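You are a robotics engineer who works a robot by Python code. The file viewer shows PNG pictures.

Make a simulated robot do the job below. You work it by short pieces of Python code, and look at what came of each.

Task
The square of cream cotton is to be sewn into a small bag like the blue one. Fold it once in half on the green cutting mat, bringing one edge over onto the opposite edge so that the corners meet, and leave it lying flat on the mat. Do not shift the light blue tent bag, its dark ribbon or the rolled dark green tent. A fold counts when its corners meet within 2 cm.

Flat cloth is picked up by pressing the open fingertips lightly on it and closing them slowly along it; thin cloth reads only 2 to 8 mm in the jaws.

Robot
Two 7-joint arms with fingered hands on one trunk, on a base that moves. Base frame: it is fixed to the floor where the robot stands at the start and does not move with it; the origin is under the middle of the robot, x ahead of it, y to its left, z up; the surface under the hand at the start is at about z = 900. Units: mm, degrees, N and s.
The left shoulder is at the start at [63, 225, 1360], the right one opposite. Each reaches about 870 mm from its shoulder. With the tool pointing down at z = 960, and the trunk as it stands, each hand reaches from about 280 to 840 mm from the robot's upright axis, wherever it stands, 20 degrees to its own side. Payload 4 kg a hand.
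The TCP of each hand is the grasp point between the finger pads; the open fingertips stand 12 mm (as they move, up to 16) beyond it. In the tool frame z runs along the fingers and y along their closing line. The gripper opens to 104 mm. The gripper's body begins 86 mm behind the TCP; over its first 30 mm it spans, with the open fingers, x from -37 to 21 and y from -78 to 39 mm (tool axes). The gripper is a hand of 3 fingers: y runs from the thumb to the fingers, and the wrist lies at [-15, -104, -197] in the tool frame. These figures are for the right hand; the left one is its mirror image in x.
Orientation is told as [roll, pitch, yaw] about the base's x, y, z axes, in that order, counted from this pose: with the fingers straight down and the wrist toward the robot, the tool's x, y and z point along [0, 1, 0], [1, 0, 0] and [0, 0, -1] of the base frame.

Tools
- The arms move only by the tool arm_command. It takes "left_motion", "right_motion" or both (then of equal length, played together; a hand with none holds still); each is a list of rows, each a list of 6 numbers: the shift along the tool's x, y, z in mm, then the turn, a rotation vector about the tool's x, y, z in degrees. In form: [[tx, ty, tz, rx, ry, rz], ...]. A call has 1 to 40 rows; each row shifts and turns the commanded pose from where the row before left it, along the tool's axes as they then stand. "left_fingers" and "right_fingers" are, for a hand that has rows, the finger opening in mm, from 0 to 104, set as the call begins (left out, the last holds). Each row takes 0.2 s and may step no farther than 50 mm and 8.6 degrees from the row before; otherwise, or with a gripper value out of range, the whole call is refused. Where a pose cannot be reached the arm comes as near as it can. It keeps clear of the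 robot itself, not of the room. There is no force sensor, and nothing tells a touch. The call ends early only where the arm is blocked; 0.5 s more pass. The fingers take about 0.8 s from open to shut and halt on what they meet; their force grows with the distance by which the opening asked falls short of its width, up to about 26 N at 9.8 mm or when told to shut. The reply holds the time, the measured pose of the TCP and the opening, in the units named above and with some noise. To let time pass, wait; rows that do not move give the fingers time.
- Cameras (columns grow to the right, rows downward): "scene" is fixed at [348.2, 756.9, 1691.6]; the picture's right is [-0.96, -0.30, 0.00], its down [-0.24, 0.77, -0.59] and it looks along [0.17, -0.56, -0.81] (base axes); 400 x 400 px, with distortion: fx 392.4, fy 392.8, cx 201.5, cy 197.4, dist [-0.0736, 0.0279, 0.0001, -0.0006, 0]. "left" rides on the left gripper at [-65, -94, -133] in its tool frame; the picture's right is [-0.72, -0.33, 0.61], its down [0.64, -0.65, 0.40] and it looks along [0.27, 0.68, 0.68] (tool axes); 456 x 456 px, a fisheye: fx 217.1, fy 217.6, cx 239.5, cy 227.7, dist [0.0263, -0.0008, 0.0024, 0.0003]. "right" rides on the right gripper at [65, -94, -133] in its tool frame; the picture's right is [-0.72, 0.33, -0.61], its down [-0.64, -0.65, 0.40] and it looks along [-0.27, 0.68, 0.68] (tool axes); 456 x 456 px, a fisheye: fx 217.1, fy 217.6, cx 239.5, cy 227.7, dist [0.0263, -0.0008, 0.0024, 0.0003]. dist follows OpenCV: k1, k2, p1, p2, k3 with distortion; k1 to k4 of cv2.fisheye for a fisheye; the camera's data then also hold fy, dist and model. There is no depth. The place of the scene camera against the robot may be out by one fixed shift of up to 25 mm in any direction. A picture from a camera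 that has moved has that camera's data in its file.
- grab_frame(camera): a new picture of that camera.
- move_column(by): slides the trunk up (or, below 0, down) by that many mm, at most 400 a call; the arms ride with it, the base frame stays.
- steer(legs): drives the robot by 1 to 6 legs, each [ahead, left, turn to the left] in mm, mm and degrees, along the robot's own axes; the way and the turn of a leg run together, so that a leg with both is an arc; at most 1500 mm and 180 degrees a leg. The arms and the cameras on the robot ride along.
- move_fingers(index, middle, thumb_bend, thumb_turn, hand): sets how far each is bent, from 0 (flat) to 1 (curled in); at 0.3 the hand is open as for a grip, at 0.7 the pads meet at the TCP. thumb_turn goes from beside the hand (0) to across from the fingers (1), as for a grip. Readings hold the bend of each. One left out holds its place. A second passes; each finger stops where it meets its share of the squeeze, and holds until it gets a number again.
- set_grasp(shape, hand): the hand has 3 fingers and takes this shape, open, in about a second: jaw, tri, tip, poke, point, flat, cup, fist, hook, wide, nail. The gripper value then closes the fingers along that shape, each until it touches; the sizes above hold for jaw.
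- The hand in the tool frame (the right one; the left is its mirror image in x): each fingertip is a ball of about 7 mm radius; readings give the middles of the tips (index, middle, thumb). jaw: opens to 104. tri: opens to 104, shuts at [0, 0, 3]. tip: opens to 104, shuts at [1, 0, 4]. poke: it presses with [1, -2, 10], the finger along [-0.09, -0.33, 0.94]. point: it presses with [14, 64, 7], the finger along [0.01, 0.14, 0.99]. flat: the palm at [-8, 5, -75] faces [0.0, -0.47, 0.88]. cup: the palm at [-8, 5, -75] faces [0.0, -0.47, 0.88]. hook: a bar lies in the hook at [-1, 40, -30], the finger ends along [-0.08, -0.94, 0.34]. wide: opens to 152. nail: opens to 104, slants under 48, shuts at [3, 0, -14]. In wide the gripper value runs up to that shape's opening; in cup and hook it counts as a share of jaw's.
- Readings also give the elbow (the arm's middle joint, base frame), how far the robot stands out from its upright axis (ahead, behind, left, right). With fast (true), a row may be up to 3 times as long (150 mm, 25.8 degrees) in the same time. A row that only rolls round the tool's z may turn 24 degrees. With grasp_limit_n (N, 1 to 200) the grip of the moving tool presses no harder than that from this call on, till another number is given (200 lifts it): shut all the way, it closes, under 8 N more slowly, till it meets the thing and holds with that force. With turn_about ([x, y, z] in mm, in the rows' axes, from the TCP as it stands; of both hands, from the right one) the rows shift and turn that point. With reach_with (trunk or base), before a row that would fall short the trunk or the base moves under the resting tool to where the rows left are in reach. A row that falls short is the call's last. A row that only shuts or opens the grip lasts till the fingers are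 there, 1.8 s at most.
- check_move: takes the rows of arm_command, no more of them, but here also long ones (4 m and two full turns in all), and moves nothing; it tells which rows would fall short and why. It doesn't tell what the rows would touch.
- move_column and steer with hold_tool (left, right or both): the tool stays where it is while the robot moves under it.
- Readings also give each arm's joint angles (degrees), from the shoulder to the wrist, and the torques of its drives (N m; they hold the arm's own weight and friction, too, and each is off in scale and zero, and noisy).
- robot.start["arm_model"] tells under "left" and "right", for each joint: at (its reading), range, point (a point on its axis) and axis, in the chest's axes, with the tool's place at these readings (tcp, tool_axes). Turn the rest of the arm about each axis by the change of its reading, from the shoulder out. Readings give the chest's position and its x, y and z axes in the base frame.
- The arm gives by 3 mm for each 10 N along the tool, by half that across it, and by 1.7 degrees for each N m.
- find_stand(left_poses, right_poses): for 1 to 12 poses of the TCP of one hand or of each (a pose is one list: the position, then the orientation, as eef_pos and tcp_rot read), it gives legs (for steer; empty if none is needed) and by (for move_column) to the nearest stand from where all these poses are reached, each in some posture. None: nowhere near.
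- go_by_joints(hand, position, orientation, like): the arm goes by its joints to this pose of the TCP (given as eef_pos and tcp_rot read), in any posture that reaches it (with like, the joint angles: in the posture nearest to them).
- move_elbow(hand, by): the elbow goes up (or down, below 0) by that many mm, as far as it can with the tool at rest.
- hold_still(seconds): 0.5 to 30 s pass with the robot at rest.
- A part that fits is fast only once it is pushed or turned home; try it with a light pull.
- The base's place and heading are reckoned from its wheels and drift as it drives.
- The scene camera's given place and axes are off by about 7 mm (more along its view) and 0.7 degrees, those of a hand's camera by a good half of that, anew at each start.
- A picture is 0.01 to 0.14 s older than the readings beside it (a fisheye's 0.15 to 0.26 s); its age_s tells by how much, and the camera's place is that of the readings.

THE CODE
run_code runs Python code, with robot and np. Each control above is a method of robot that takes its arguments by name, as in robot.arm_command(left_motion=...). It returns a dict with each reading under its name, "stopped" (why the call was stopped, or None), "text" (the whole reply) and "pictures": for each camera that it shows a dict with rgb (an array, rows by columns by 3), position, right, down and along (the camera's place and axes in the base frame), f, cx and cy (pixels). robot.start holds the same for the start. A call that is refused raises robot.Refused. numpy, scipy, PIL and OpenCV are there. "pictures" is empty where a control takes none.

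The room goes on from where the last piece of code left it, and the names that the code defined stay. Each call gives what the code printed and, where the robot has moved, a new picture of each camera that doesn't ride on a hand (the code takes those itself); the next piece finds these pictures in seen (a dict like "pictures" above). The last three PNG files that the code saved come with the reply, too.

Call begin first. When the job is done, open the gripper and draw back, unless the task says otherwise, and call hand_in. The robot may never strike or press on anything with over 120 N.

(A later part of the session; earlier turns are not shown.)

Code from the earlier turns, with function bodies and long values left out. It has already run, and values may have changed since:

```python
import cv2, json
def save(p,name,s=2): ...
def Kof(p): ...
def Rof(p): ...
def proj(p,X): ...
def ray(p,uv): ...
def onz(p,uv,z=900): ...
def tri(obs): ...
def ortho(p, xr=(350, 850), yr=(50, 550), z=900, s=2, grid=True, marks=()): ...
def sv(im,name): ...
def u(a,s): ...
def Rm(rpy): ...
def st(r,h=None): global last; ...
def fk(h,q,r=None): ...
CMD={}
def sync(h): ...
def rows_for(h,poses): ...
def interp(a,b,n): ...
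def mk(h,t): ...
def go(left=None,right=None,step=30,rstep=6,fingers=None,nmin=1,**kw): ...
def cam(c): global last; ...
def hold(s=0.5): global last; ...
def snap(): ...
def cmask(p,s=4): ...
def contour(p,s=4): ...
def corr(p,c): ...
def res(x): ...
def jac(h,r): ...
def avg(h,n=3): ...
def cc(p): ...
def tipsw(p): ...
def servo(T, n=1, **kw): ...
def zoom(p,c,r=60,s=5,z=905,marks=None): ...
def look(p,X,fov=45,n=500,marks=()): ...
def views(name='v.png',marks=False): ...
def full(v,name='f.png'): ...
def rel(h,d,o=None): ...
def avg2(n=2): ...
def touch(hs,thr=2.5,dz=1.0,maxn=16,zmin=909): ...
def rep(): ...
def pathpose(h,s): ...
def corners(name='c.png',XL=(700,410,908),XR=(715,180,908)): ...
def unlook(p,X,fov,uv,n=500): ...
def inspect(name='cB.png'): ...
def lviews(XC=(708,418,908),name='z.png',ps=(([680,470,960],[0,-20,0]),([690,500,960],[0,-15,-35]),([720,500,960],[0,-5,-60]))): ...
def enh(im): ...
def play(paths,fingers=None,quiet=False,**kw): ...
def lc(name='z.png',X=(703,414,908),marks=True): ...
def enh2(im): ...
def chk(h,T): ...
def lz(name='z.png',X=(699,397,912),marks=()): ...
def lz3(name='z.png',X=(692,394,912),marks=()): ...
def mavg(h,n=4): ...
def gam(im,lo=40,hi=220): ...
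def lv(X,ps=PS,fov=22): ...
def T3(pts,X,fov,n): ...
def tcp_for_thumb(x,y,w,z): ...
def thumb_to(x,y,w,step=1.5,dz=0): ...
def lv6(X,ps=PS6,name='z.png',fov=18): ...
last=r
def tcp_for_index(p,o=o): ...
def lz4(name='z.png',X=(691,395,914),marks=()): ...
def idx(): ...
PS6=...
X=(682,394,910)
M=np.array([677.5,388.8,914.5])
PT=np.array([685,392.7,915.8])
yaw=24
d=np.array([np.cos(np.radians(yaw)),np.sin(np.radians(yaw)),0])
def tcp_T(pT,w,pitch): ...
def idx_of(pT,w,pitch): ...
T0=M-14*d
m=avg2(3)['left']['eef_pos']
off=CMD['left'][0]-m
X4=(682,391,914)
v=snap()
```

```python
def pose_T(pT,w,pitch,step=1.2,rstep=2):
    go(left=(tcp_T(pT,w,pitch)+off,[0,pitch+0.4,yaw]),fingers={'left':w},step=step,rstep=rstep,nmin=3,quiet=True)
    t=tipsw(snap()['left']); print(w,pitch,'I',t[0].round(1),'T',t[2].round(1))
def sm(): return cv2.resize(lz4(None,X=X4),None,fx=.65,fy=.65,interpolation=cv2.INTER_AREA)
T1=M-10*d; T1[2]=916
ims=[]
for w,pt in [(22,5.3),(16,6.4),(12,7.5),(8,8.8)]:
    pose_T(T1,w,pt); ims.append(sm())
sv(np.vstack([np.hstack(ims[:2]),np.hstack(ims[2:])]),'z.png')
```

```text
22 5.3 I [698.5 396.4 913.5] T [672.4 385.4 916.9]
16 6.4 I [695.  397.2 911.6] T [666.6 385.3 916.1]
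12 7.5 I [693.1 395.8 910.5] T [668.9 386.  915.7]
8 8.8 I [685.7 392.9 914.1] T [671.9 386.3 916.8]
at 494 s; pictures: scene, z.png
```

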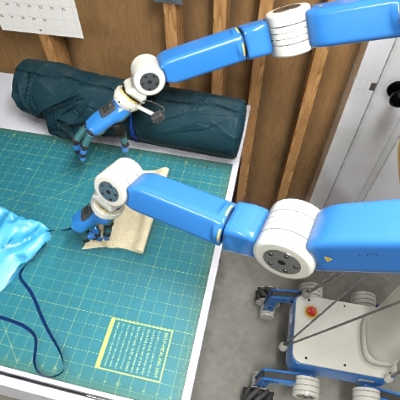

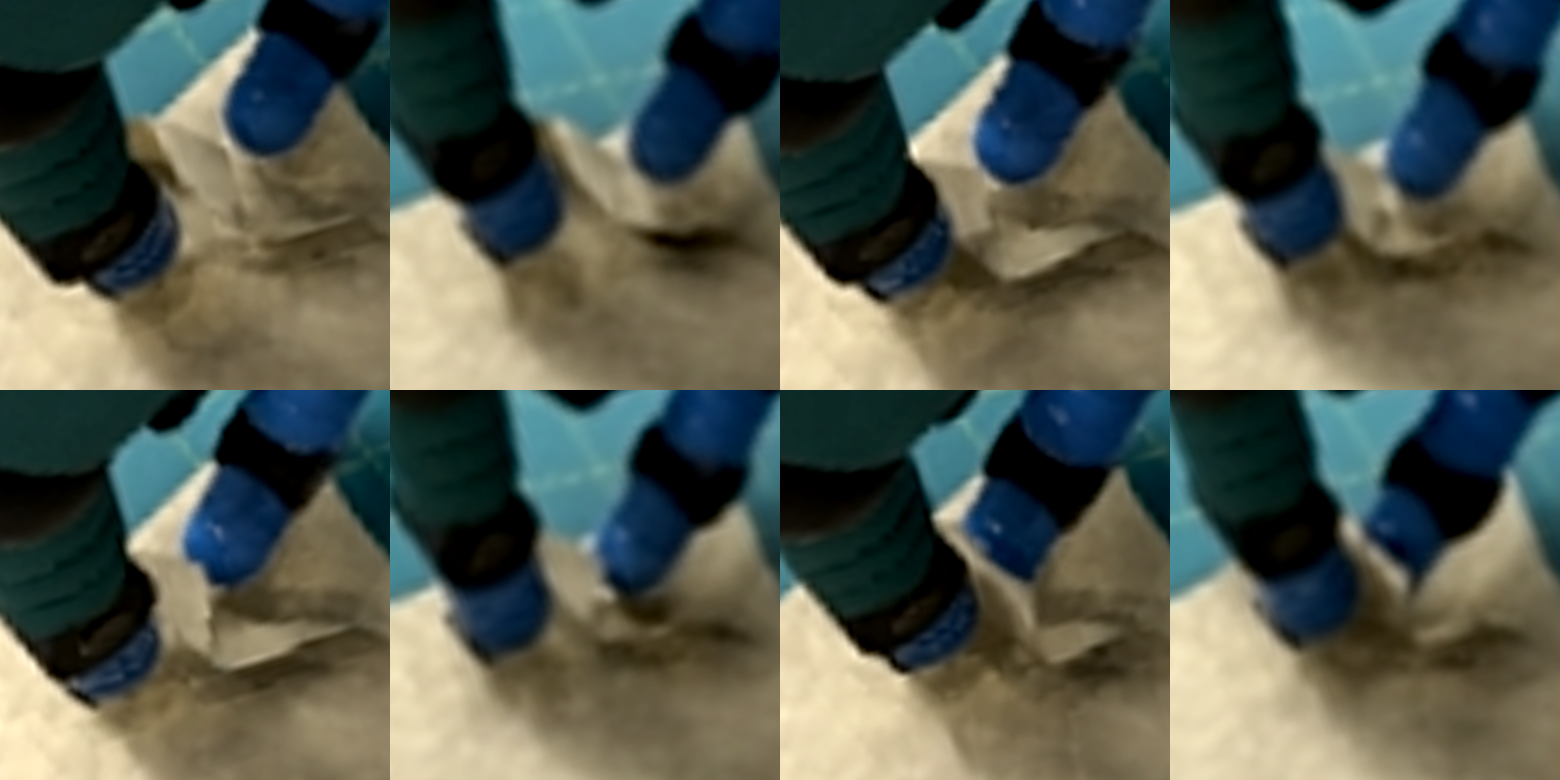

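```python
hold(); rep()
pl,pr=mavg('left',5),mavg('right',5)
sv(np.hstack([gam(look(pl,X4,16,750),20,200),gam(look(pr,X4,11,750),20,200)]),'z.png')
```

```text
left [678.8, 390.8, 916.5] [-0.2, 8.6, 24.2] w 10.0 [[-0.8, 7.5, 1.4], [9.5, -2.2, -57.8], [-1.2, -8.0, 1.0]] [0.71, 1.0, 0.67, 1.0] [26.52, 0.88, 0.63, 4.61, -0.24, -0.35, 0.06]
right [752.9, 202.2, 983.5] [0.0, -10.2, 39.6] w 88.4 [[6.3, 51.7, 4.0], [-11.1, 51.7, 4.2], [0.5, -54.3, 2.8]] [0.35, 0.36, 0.37, 0.98] [17.71, 5.02, 5.67, 3.88, 0.17, 0.51, -0.04]
at 496 s; pictures: scene, z.png
```

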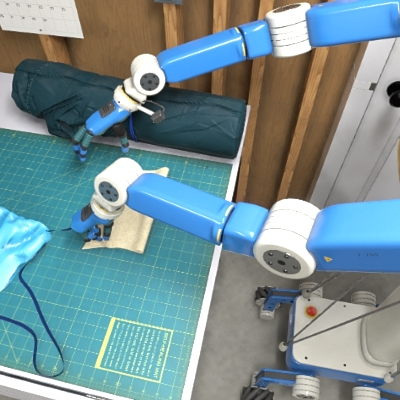

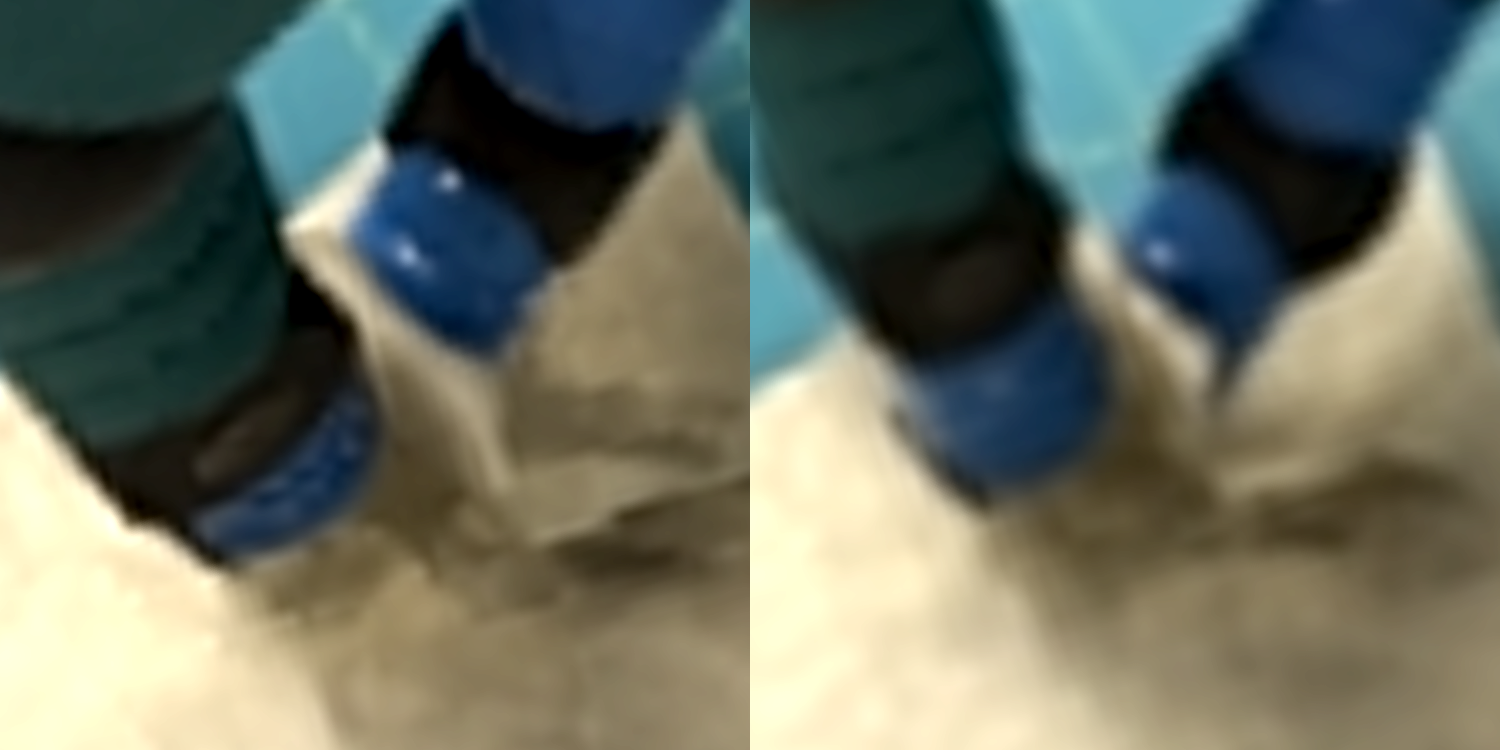

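```python
ims=[]
for dz,w,pt in [(0,8,-3),(1,8,-14),(2,4,-20),(5,4,-20)]:
    pose_T(T1+[0,0,dz]+1.5*d,w,pt); ims.append(sm())
sv(np.vstack([np.hstack(ims[:2]),np.hstack(ims[2:])]),'z.png')
```

```text
8 -3 I [687.6 392.5 918.2] T [673.7 385.7 917.8]
8 -14 I [686.4 392.7 923.7] T [672.7 386.1 920.4]
4 -20 I [683.9 391.4 925. ] T [670.6 385.  920.1]
4 -20 I [685.1 391.9 928.4] T [671.8 385.5 923.6]
at 502 s; pictures: scene, z.png
```

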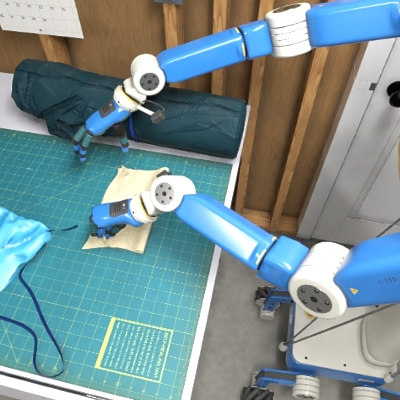

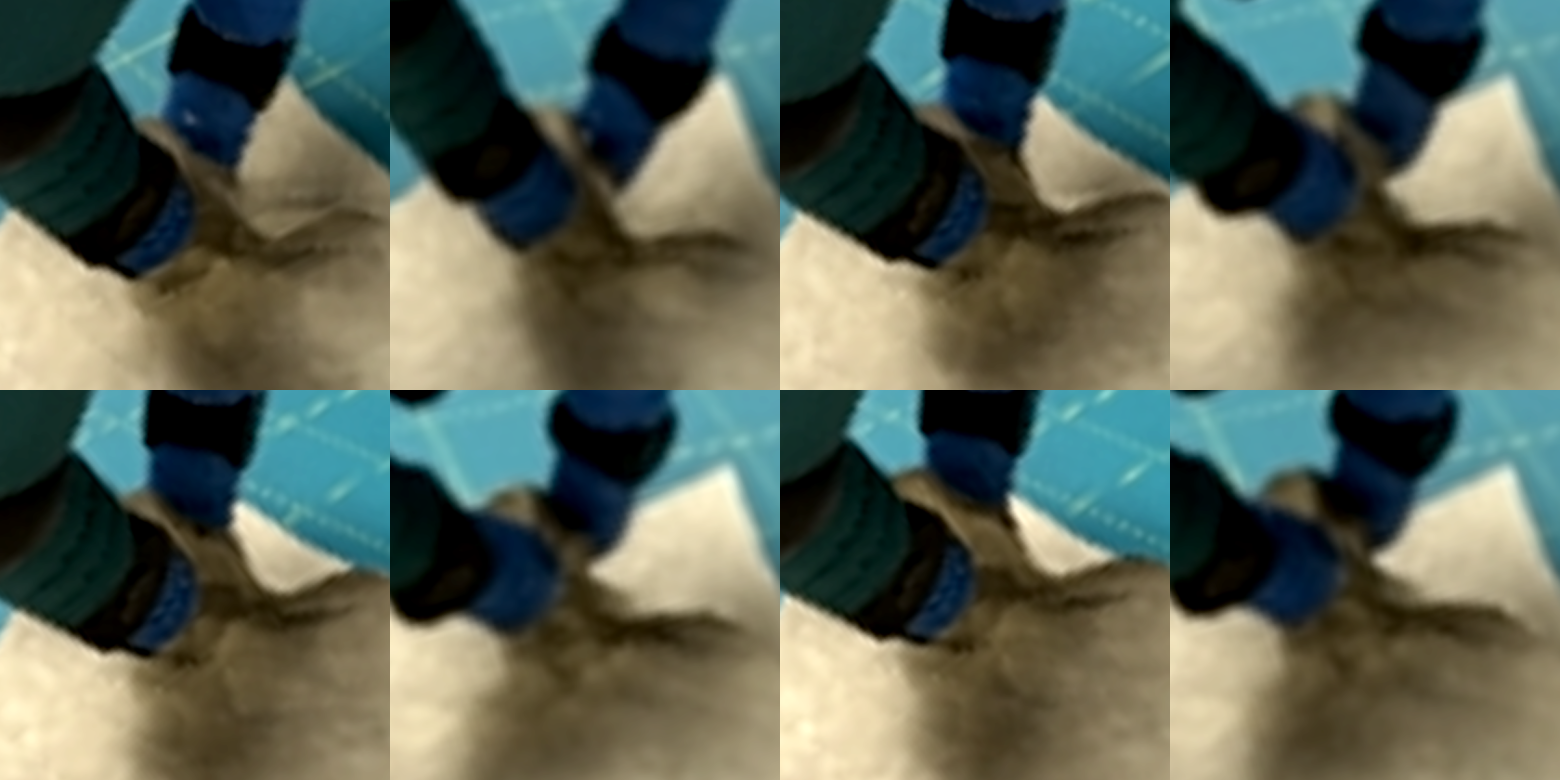

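```python
go(left=rel('left',[3,1,10]),step=1.5,quiet=True); hold(); rep()
pl,pr=mavg('left',5),mavg('right',5); X5=(683,391,922)
sv(np.hstack([gam(look(pl,X5,26,750),10,200),gam(look(pr,X5,17,750),10,200)]),'z.png')
```

```text
left [679.1, 388.7, 936.3] [-0.1, -19.6, 24.2] w 10.0 [[-0.8, 7.5, 1.4], [9.5, -2.2, -57.8], [-1.2, -8.0, 1.0]] [0.71, 1.0, 0.67, 1.0] [22.31, -1.16, 1.25, 4.68, -0.65, -0.37, 0.11]
right [752.6, 202.3, 984.0] [0.0, -10.1, 39.6] w 88.4 [[6.3, 51.7, 4.0], [-11.1, 51.7, 4.2], [0.5, -54.3, 2.8]] [0.35, 0.36, 0.37, 0.98] [17.73, 5.01, 5.65, 3.89, 0.17, 0.52, -0.04]
at 504 s; pictures: scene, z.png
```

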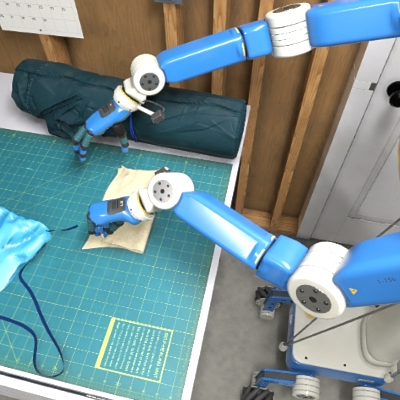

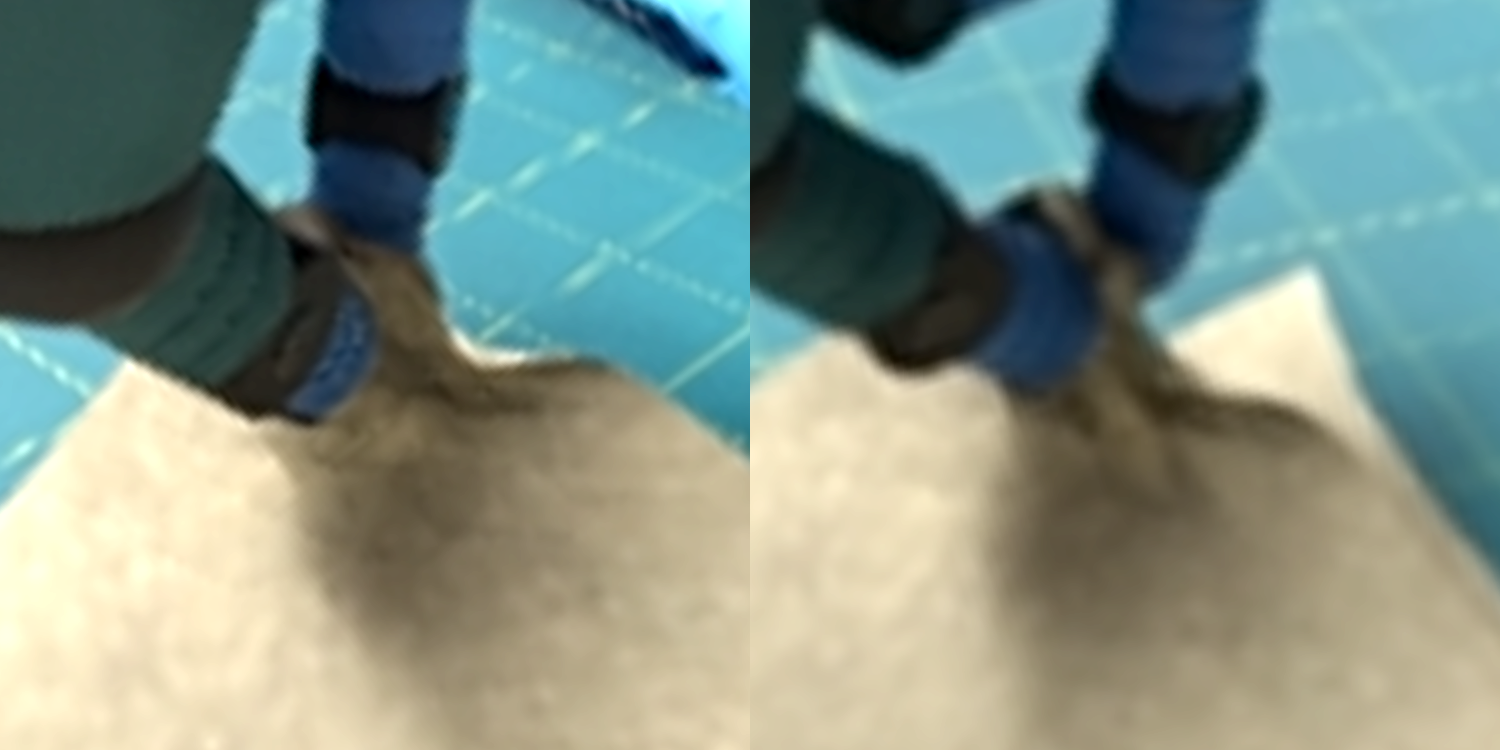

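```python
go(left=(np.array([698,406,937])+off,[0,-5,26]),step=2.5,rstep=2,quiet=True); hold(); rep()
def ov(name='o.png',hs=('left','right')):
    v=snap(); s=cam('scene'); s2=dict(s); s2['position']=s['position']-np.array([21,-2,0])
    sv(np.hstack([ortho(cc(v['left']),(550,770),(130,460),904,2,marks=[(720,427),(737,180)]),ortho(s2,(550,770),(130,460),900,2,marks=[(720,427),(737,180)])]),name); return v
v=ov('o0.png')
go(left=(np.array([711,419,926])+off,[0,3,28]),step=2,rstep=2,quiet=True); hold(); rep()
v=ov('o1.png')
X5=(705,414,915); lz3('z.png',X=X5)
```

```text
left [698.2, 407.6, 936.6] [-0.3, -5.6, 26.0] w 9.9 [[-0.8, 7.5, 1.4], [9.5, -2.2, -57.8], [-1.2, -8.0, 1.0]] [0.7, 1.0, 0.67, 1.0] [25.07, 0.65, 1.05, 5.12, -0.43, -0.45, 0.11]
right [752.7, 202.3, 983.9] [0.0, -10.1, 39.6] w 88.4 [[6.3, 51.7, 4.0], [-11.1, 51.7, 4.2], [0.5, -54.3, 2.8]] [0.35, 0.36, 0.37, 0.98] [17.73, 4.92, 5.69, 3.84, 0.18, 0.51, -0.03]
left [710.6, 419.6, 926.0] [-0.3, 2.7, 28.0] w 9.9 [[-0.8, 7.5, 1.4], [9.5, -2.2, -57.8], [-1.0, -6.3, 0.7]] [0.7, 1.0, 0.67, 1.0] [27.57, 1.99, 0.69, 4.62, -0.33, -0.41, 0.13]
right [752.7, 202.3, 984.0] [0.0, -10.1, 39.6] w 88.4 [[6.3, 51.7, 4.0], [-11.1, 51.7, 4.2], [0.5, -54.3, 2.8]] [0.35, 0.36, 0.37, 0.98] [17.77, 4.95, 5.63, 3.67, 0.18, 0.52, -0.06]
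at 510 s; pictures: scene, o0.png, o1.png, z.png
```

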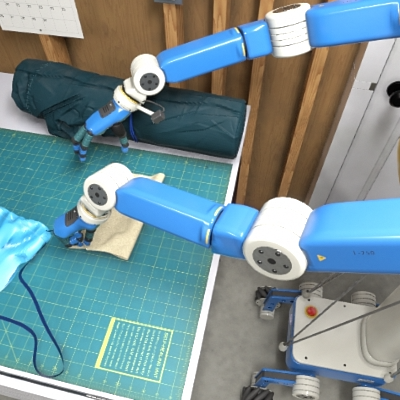

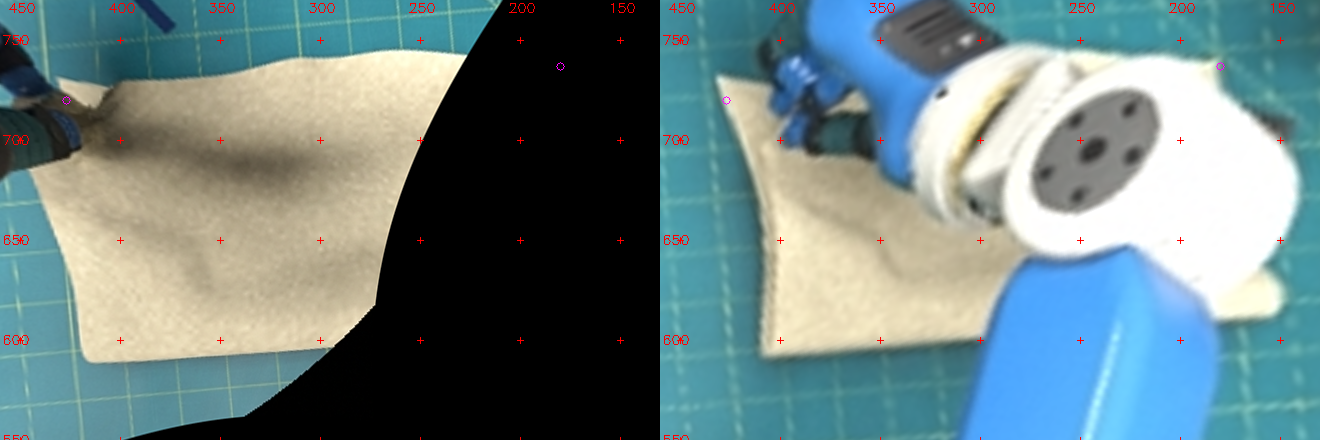

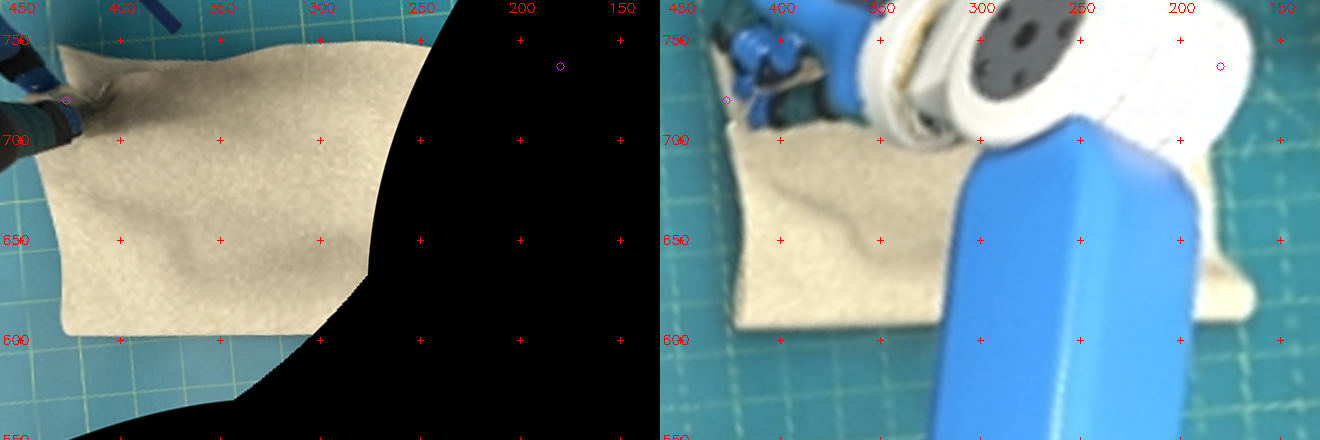

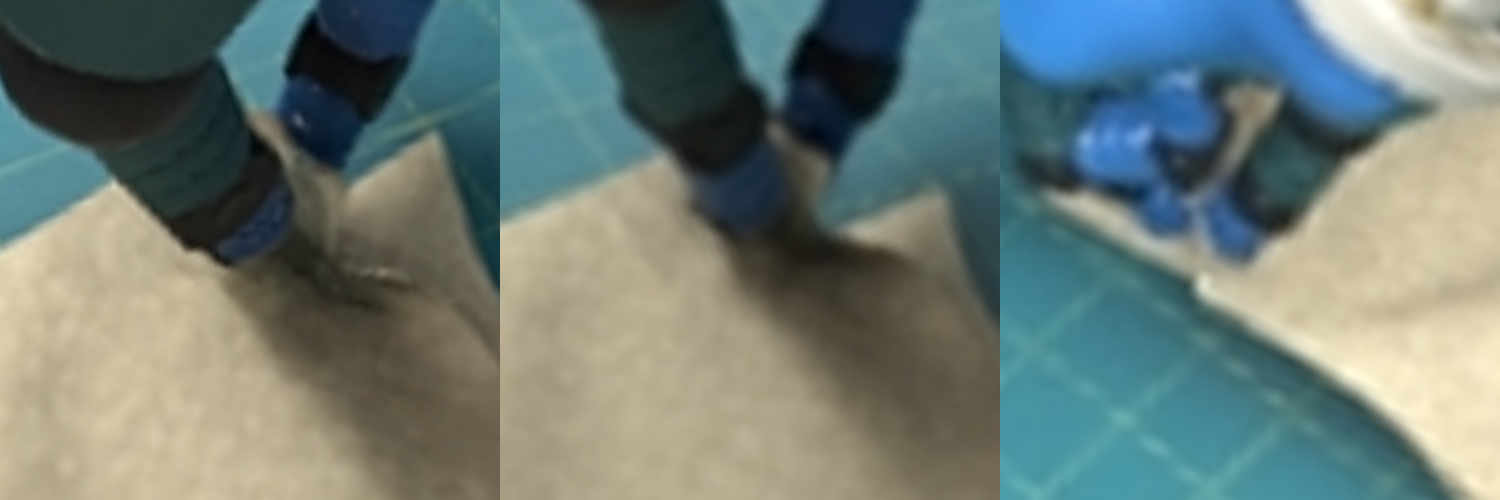

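```python
go(right=([660,170,1020],[0,0,15]),step=20,quiet=True); hold()
pr=mavg('right',3)
sv(gam(ortho(cc(pr),(560,800),(120,470),904,3,marks=[(720,427),(737,180)]),30,230),'o.png')
sv(np.hstack([gam(look(pr,(735,195,906),20,600),40,240),gam(look(pr,(715,420,915),20,600),20,220)]),'z.png')
```

```text
at 512 s; pictures: scene, o.png, z.png
```

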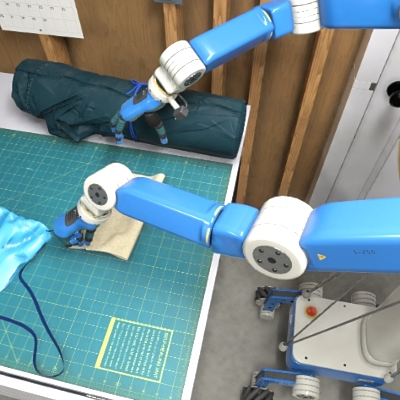

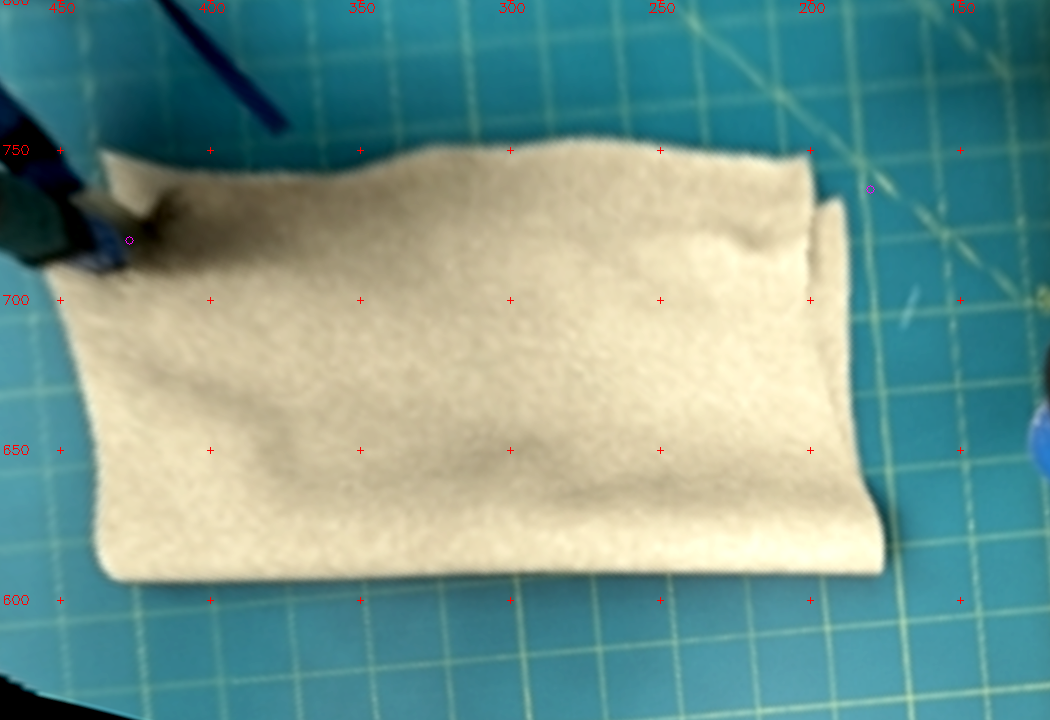

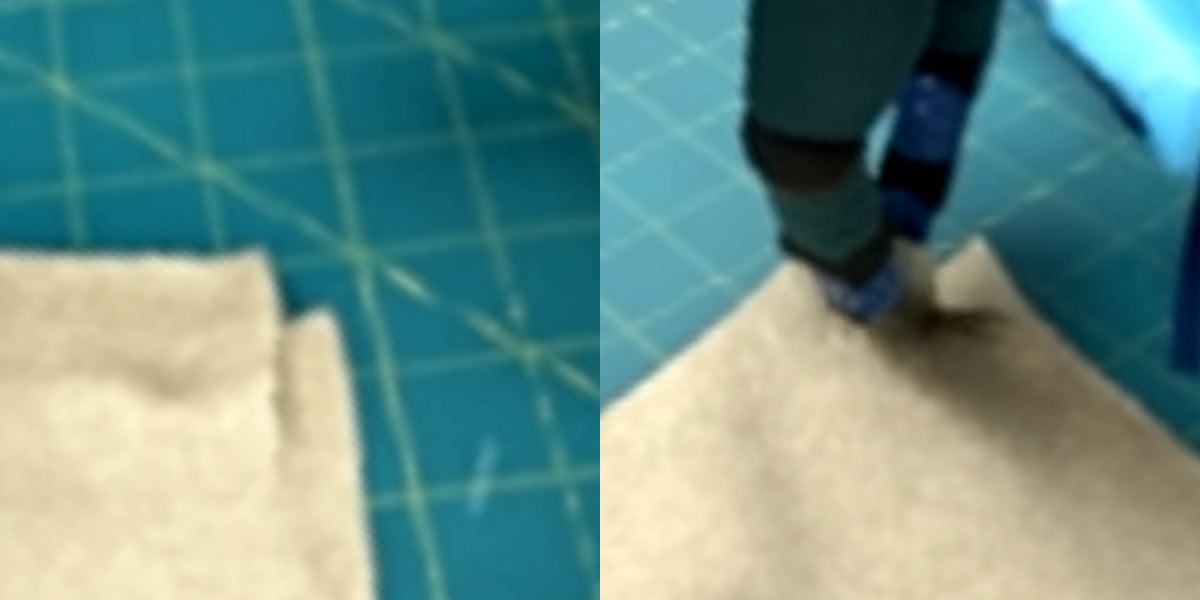

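```python
def mon():
    hold(); pr=mavg('right',2); s=cam('scene'); s2=dict(s); s2['position']=s['position']-np.array([21,-2,0])
    a=gam(ortho(cc(pr),(570,780),(150,480),904,2,marks=[(749,434),(734,190),(606,430)]),30,230)
    b=ortho(s2,(570,780),(280,480),900,2,marks=[(749,434),(606,430)])
    return np.hstack([a,b])
ims=[]
for p,pt in [([697,411,963],-3),([688,406,985],-6),([697,405,990],-6)]:
    go(left=(np.array(p)+off,[0,pt,22]),step=3,rstep=2,quiet=True); ims.append(mon()); print(last['left_eef_pos'],last['left_gripper_width'])
sv(np.vstack(ims),'o.png')
```

```text
[695.5, 411.5, 962.6] 9.9
[686.8, 406.5, 984.5] 9.9
[695.0, 405.7, 988.6] 9.9
at 520 s; pictures: scene, o.png
```

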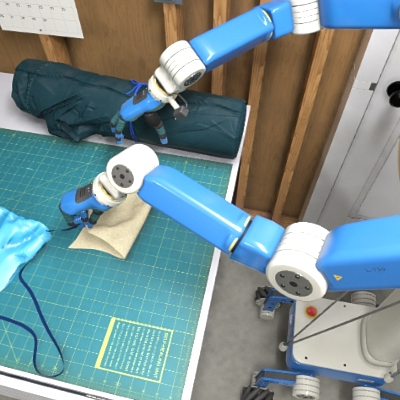

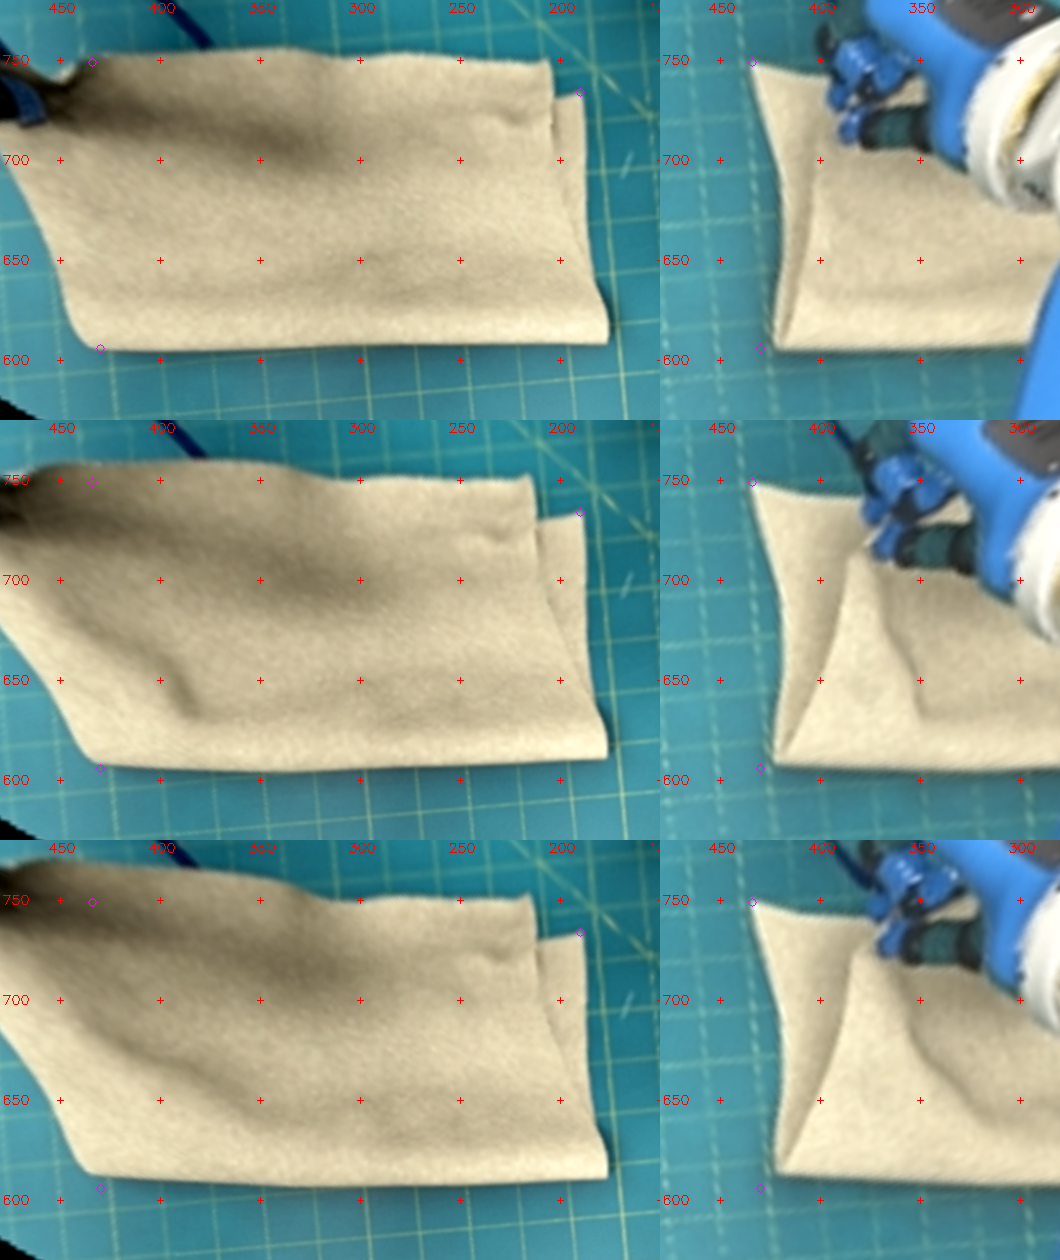

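```python
off_L=off.copy()
r=robot.set_grasp(shape='tip',hand='right'); last=r
def rv(X,ps,name='z.png',fov=20):
    W=[]
    for pos,o in ps:
        go(right=(pos,o),step=20,fingers={'right':80},quiet=True); hold(0.7); W.append(mavg('right'))
    print([p['position'].round().tolist() for p in W])
    sv(np.hstack([gam(look(p,X,fov,500),60,250) for p in W]),name); return W
XR2=(738,208,910)
WR=rv(XR2,[([720,150,975],[0,0,5]),([735,185,965],[0,-15,35]),([700,170,965],[0,-20,0])])
pl=mavg('left'); sv(look(pl,XR2,20,500),'z1.png')
```

```text
[[622.0, 209.0, 1107.0], [597.0, 165.0, 1069.0], [568.0, 235.0, 1057.0]]
at 529 s; pictures: scene, z.png, z1.png
```

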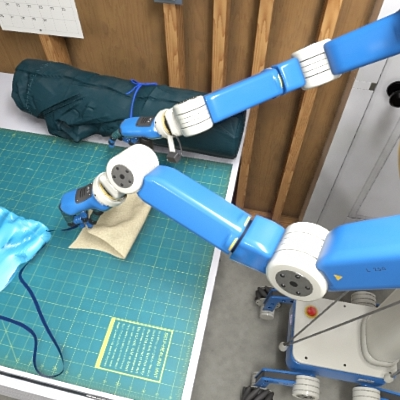

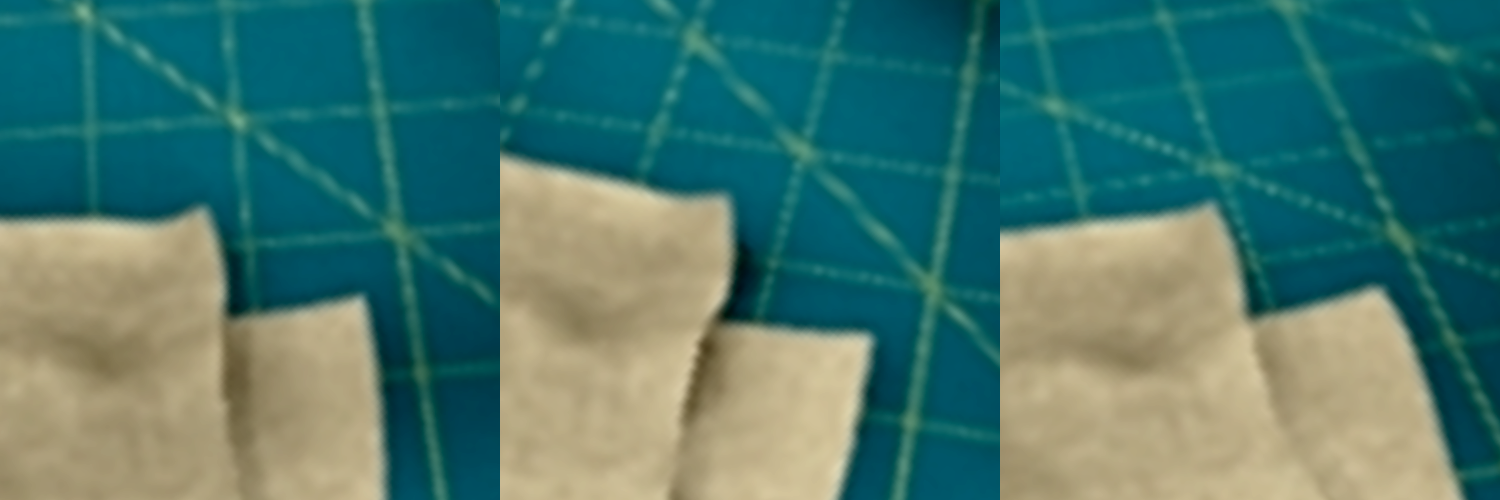

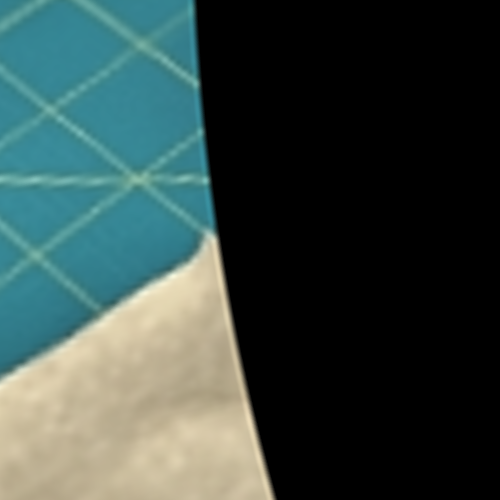

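```python
a=tri([unlook(WR[0],XR2,20,(205,204)),unlook(WR[1],XR2,20,(228,192)),unlook(WR[2],XR2,20,(214,201)),unlook(pl,XR2,20,(208,229))]); print(a)
b=tri([unlook(WR[0],XR2,20,(364,294)),unlook(WR[1],XR2,20,(376,336)),unlook(WR[2],XR2,20,(382,285))]); print(b)
print(tri([unlook(WR[0],XR2,20,(160,220)),unlook(WR[1],XR2,20,(175,198)),unlook(WR[2],XR2,20,(165,214)),unlook(pl,XR2,20,(190,262))]))
TR=a[0]
yr=-20; dr=np.array([np.cos(np.radians(yr)),np.sin(np.radians(yr)),0])
def tcp_I(pI,w,pitch): return np.array(pI,float)-Rm([0,pitch,yr])@np.array([0,w/2+6.8,4.1])
I0=TR+15*dr+[0,1.5,0]
go(right=(tcp_I([I0[0],I0[1],950],30,0),[0,0,yr]),step=15,fingers={'right':30},nmin=6,grasp_limit_n=6); print(last['right_joint angles'],last['right_elbow'],last['right_fingertips'])
```

```text
(array([742.55299048, 213.7336049 , 916.6992152 ]), [np.float64(1.4693852614728264), np.float64(0.8114524179040253), np.float64(0.7411824974671739), np.float64(0.21718385917060687)])
(array([734.18862357, 187.53567472, 902.19584366]), [np.float64(1.6680669764157146), np.float64(1.045676379833663), np.float64(0.9047161071103283)])
(array([738.82526457, 221.07616346, 917.52656351]), [np.float64(1.105810329036663), np.float64(1.1344128533786284), np.float64(0.686917364718695), np.float64(0.4653019329820635)])
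  right t 531.1 [738.5, 218.0, 953.5] [-0.1, -0.1, -20.3] err [ 2.3  0.4 -0.6] w 31.8
[59.4, 6.3, -37.3, 35.5, 7.8, -63.7, 65.2] [363.7, 76.7, 1213.6] [[1.2, 18.8, 2.7], [-9.3, -3.9, -47.9], [0.0, -21.1, 2.3]]
at 531 s; pictures: scene
```

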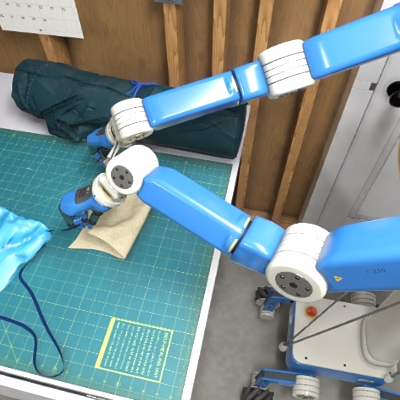

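```python
yr=-4; dr=np.array([np.cos(np.radians(yr)),np.sin(np.radians(yr)),0])
I0=np.array([758,216.5,0])
go(right=(tcp_I(I0+[0,0,945],32,2),[0,2,yr]),step=10,fingers={'right':32},nmin=4)
go(right=(tcp_I(I0+[0,0,924],32,2),None),step=6,quiet=True)
servo({'right':tcp_I(I0+[0,0,915],32,2)}); print(last['right_joint angles'])
touch(['right'],thr=0.8,dz=0.7,maxn=12); rep()
go(right=rel('right',[0,0,1.2]),quiet=True)
m=avg2(3)['right']['eef_pos']; off_R=CMD['right'][0]-m
def rz(X=(737,217,912),marks=()):
    pr=mavg('right',3); s=cam('scene')
    return np.hstack([gam(look(pr,X,22,500,marks=marks),30,230),gam(look(mavg('left',3),X,16,500,marks=marks),30,230)])
sv(rz(marks=[TR]),'z.png'); print(tipsw(snap()['right']).round(1))
```

```text
right t 532.5 [738.4, 217.3, 949.3] [-0.4, 2.1, -4.7] err [ 3.  -0.8 -0.6] w 30.0
[57.6, 7.0, -36.4, 31.8, 15.6, -51.9, 45.8]
 right cmd 918.5 z 919.4 F -0.0 |
 right cmd 917.8 z 918.2 F -0.0 |
 right cmd 917.1 z 918.1 F -0.0 |
 right cmd 916.4 z 916.8 F -0.1 |
 right cmd 915.7 z 915.2 F 1.3 |
left [695.4, 407.4, 988.3] [-0.1, -6.2, 22.3] w 9.9 [[-0.8, 7.5, 1.4], [9.5, -2.2, -57.8], [-1.0, -6.3, 0.7]] [0.7, 1.0, 0.67, 1.0] [25.22, 0.67, 1.46, 5.1, -0.38, -0.53, 0.1]
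right [734.7, 219.4, 915.2] [-0.3, 2.2, -4.2] w 29.6 [[0.2, 22.0, 3.8], [-9.3, -4.2, -47.2], [0.1, -24.0, 3.2]] [0.57, 0.93, 0.59, 1.0] [16.64, 2.24, 2.4, 5.18, -0.22, 0.15, -0.1]
[[757.2 218.1 912.5]
 [731.5 210.3 964.5]
 [710.4 220.8 914.9]]
at 548 s; pictures: scene, z.png
```

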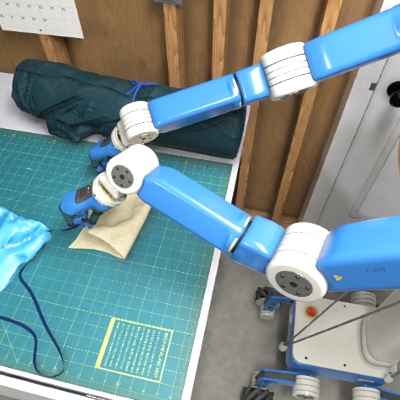

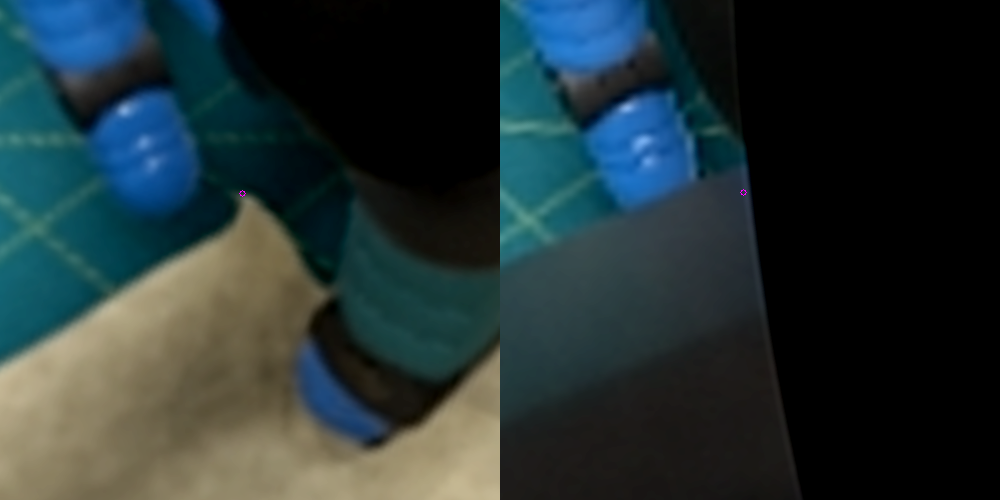

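```python
def rz1(X=(735,216,912)): return gam(look(mavg('right',3),X,20,500),30,230)
ims=[]
go(right=rel('right',[0,-3,-0.5]),quiet=True)
for dx,w in [(-3,24),(-3,18),(-4,18)]:
    go(right=rel('right',dx*dr),fingers={'right':w},step=1,nmin=3,quiet=True); t=tipsw(snap()['right']); print(t[0].round(1),t[2].round(1),last['right_gripper_width']); ims.append(rz1())
sv(np.hstack(ims),'z.png')
```

```text
[750.1 215.6 911.9] [711.4 217.9 916. ] 25.5
[744.3 214.8 910.5] [712.  217.2 913.6] 18.3
[740.7 216.  912.4] [708.4 218.3 915.4] 19.0
at 552 s; pictures: scene, z.png
```

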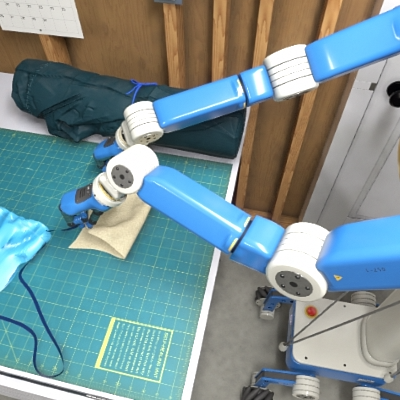

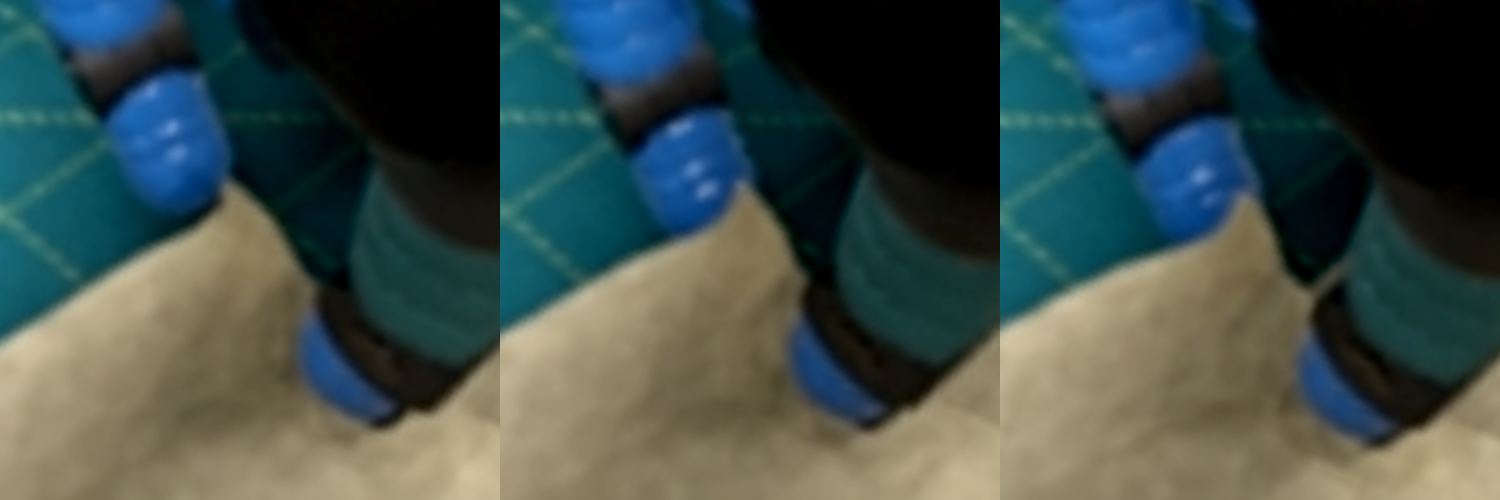

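```python
ims=[]
for dx,w in [(-4,18),(2.5,12),(1.5,7)]:
    go(right=rel('right',dx*dr),fingers={'right':w},step=1,nmin=4,quiet=True); t=tipsw(snap()['right']); print(t[0].round(1),t[2].round(1),last['right_gripper_width']); ims.append(rz1((730,216,912)))
sv(np.hstack(ims),'z.png')
```

```text
[737.  215.1 911.1] [704.7 217.4 914.1] 19.0
[735.6 214.9 913.4] [709.1 216.  914.4] 11.9
[731.6 214.9 913.6] [715.9 214.9 915.1] 7.1
at 557 s; pictures: scene, z.png
```

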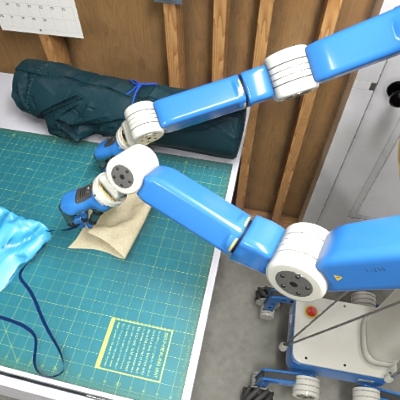

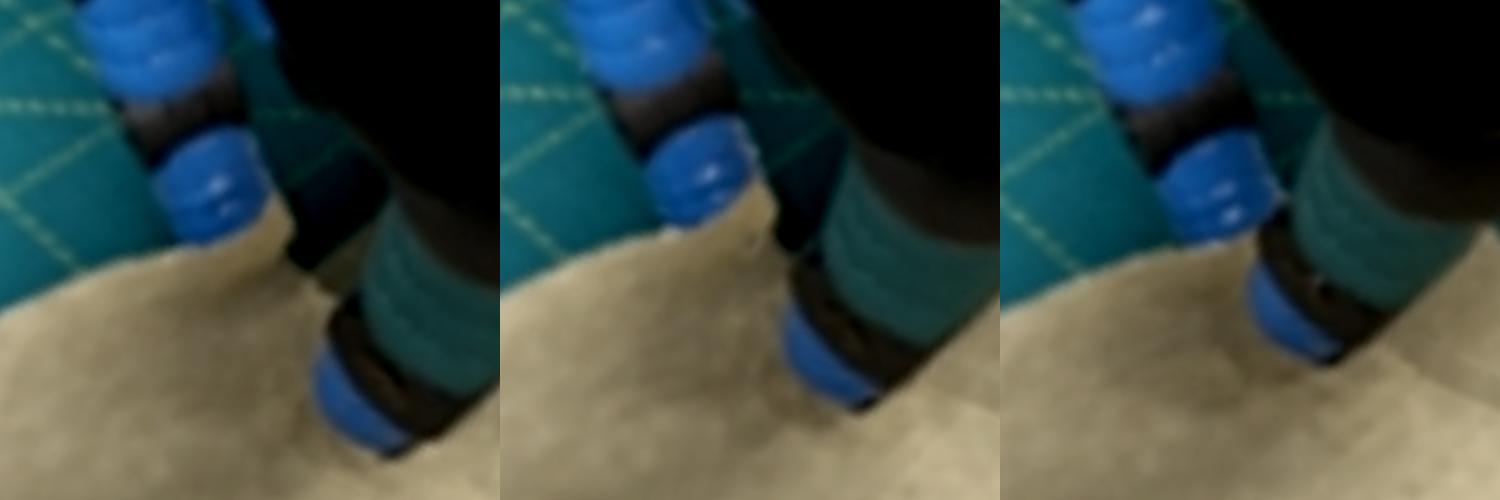

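```python
go(right=rel('right',[0,0,0]),fingers={'right':3},nmin=4,quiet=True); rep()
go(right=rel('right',[-2,0,20]),step=2.5,quiet=True); hold(); rep()
pr=mavg('right',3)
sv(np.hstack([gam(look(pr,(722,216,920),32,600),30,230),gam(look(cam('scene'),(740,214,915),8,600),30,230)]),'z.png')
```

```text
left [695.6, 407.3, 988.2] [-0.1, -6.2, 22.3] w 9.9 [[-0.8, 7.5, 1.4], [9.5, -2.2, -57.8], [-1.0, -6.3, 0.7]] [0.7, 1.0, 0.67, 1.0] [25.15, 0.54, 1.17, 4.89, -0.39, -0.47, 0.09]
right [723.9, 214.3, 917.2] [-0.4, 2.2, -4.2] w 1.3 [[0.9, 7.7, 4.3], [-8.4, -2.9, -53.4], [-0.5, -7.4, 3.3]] [0.69, 0.97, 0.7, 1.0] [17.0, 2.07, 3.08, 5.82, -0.27, 0.26, -0.05]
left [695.6, 407.4, 988.2] [-0.1, -6.2, 22.3] w 9.9 [[-0.8, 7.5, 1.4], [9.5, -2.2, -57.8], [-1.0, -6.3, 0.7]] [0.7, 1.0, 0.67, 1.0] [25.08, 0.41, 1.2, 4.9, -0.33, -0.51, 0.08]
right [723.3, 216.4, 937.3] [-0.4, 2.2, -4.2] w 3.0 [[1.4, 8.0, 4.1], [-9.3, -3.7, -47.8], [-0.1, -6.4, 1.6]] [0.7, 0.94, 0.71, 1.0] [17.2, 2.15, 3.64, 5.81, -0.31, 0.28, -0.04]
at 562 s; pictures: scene, z.png
```

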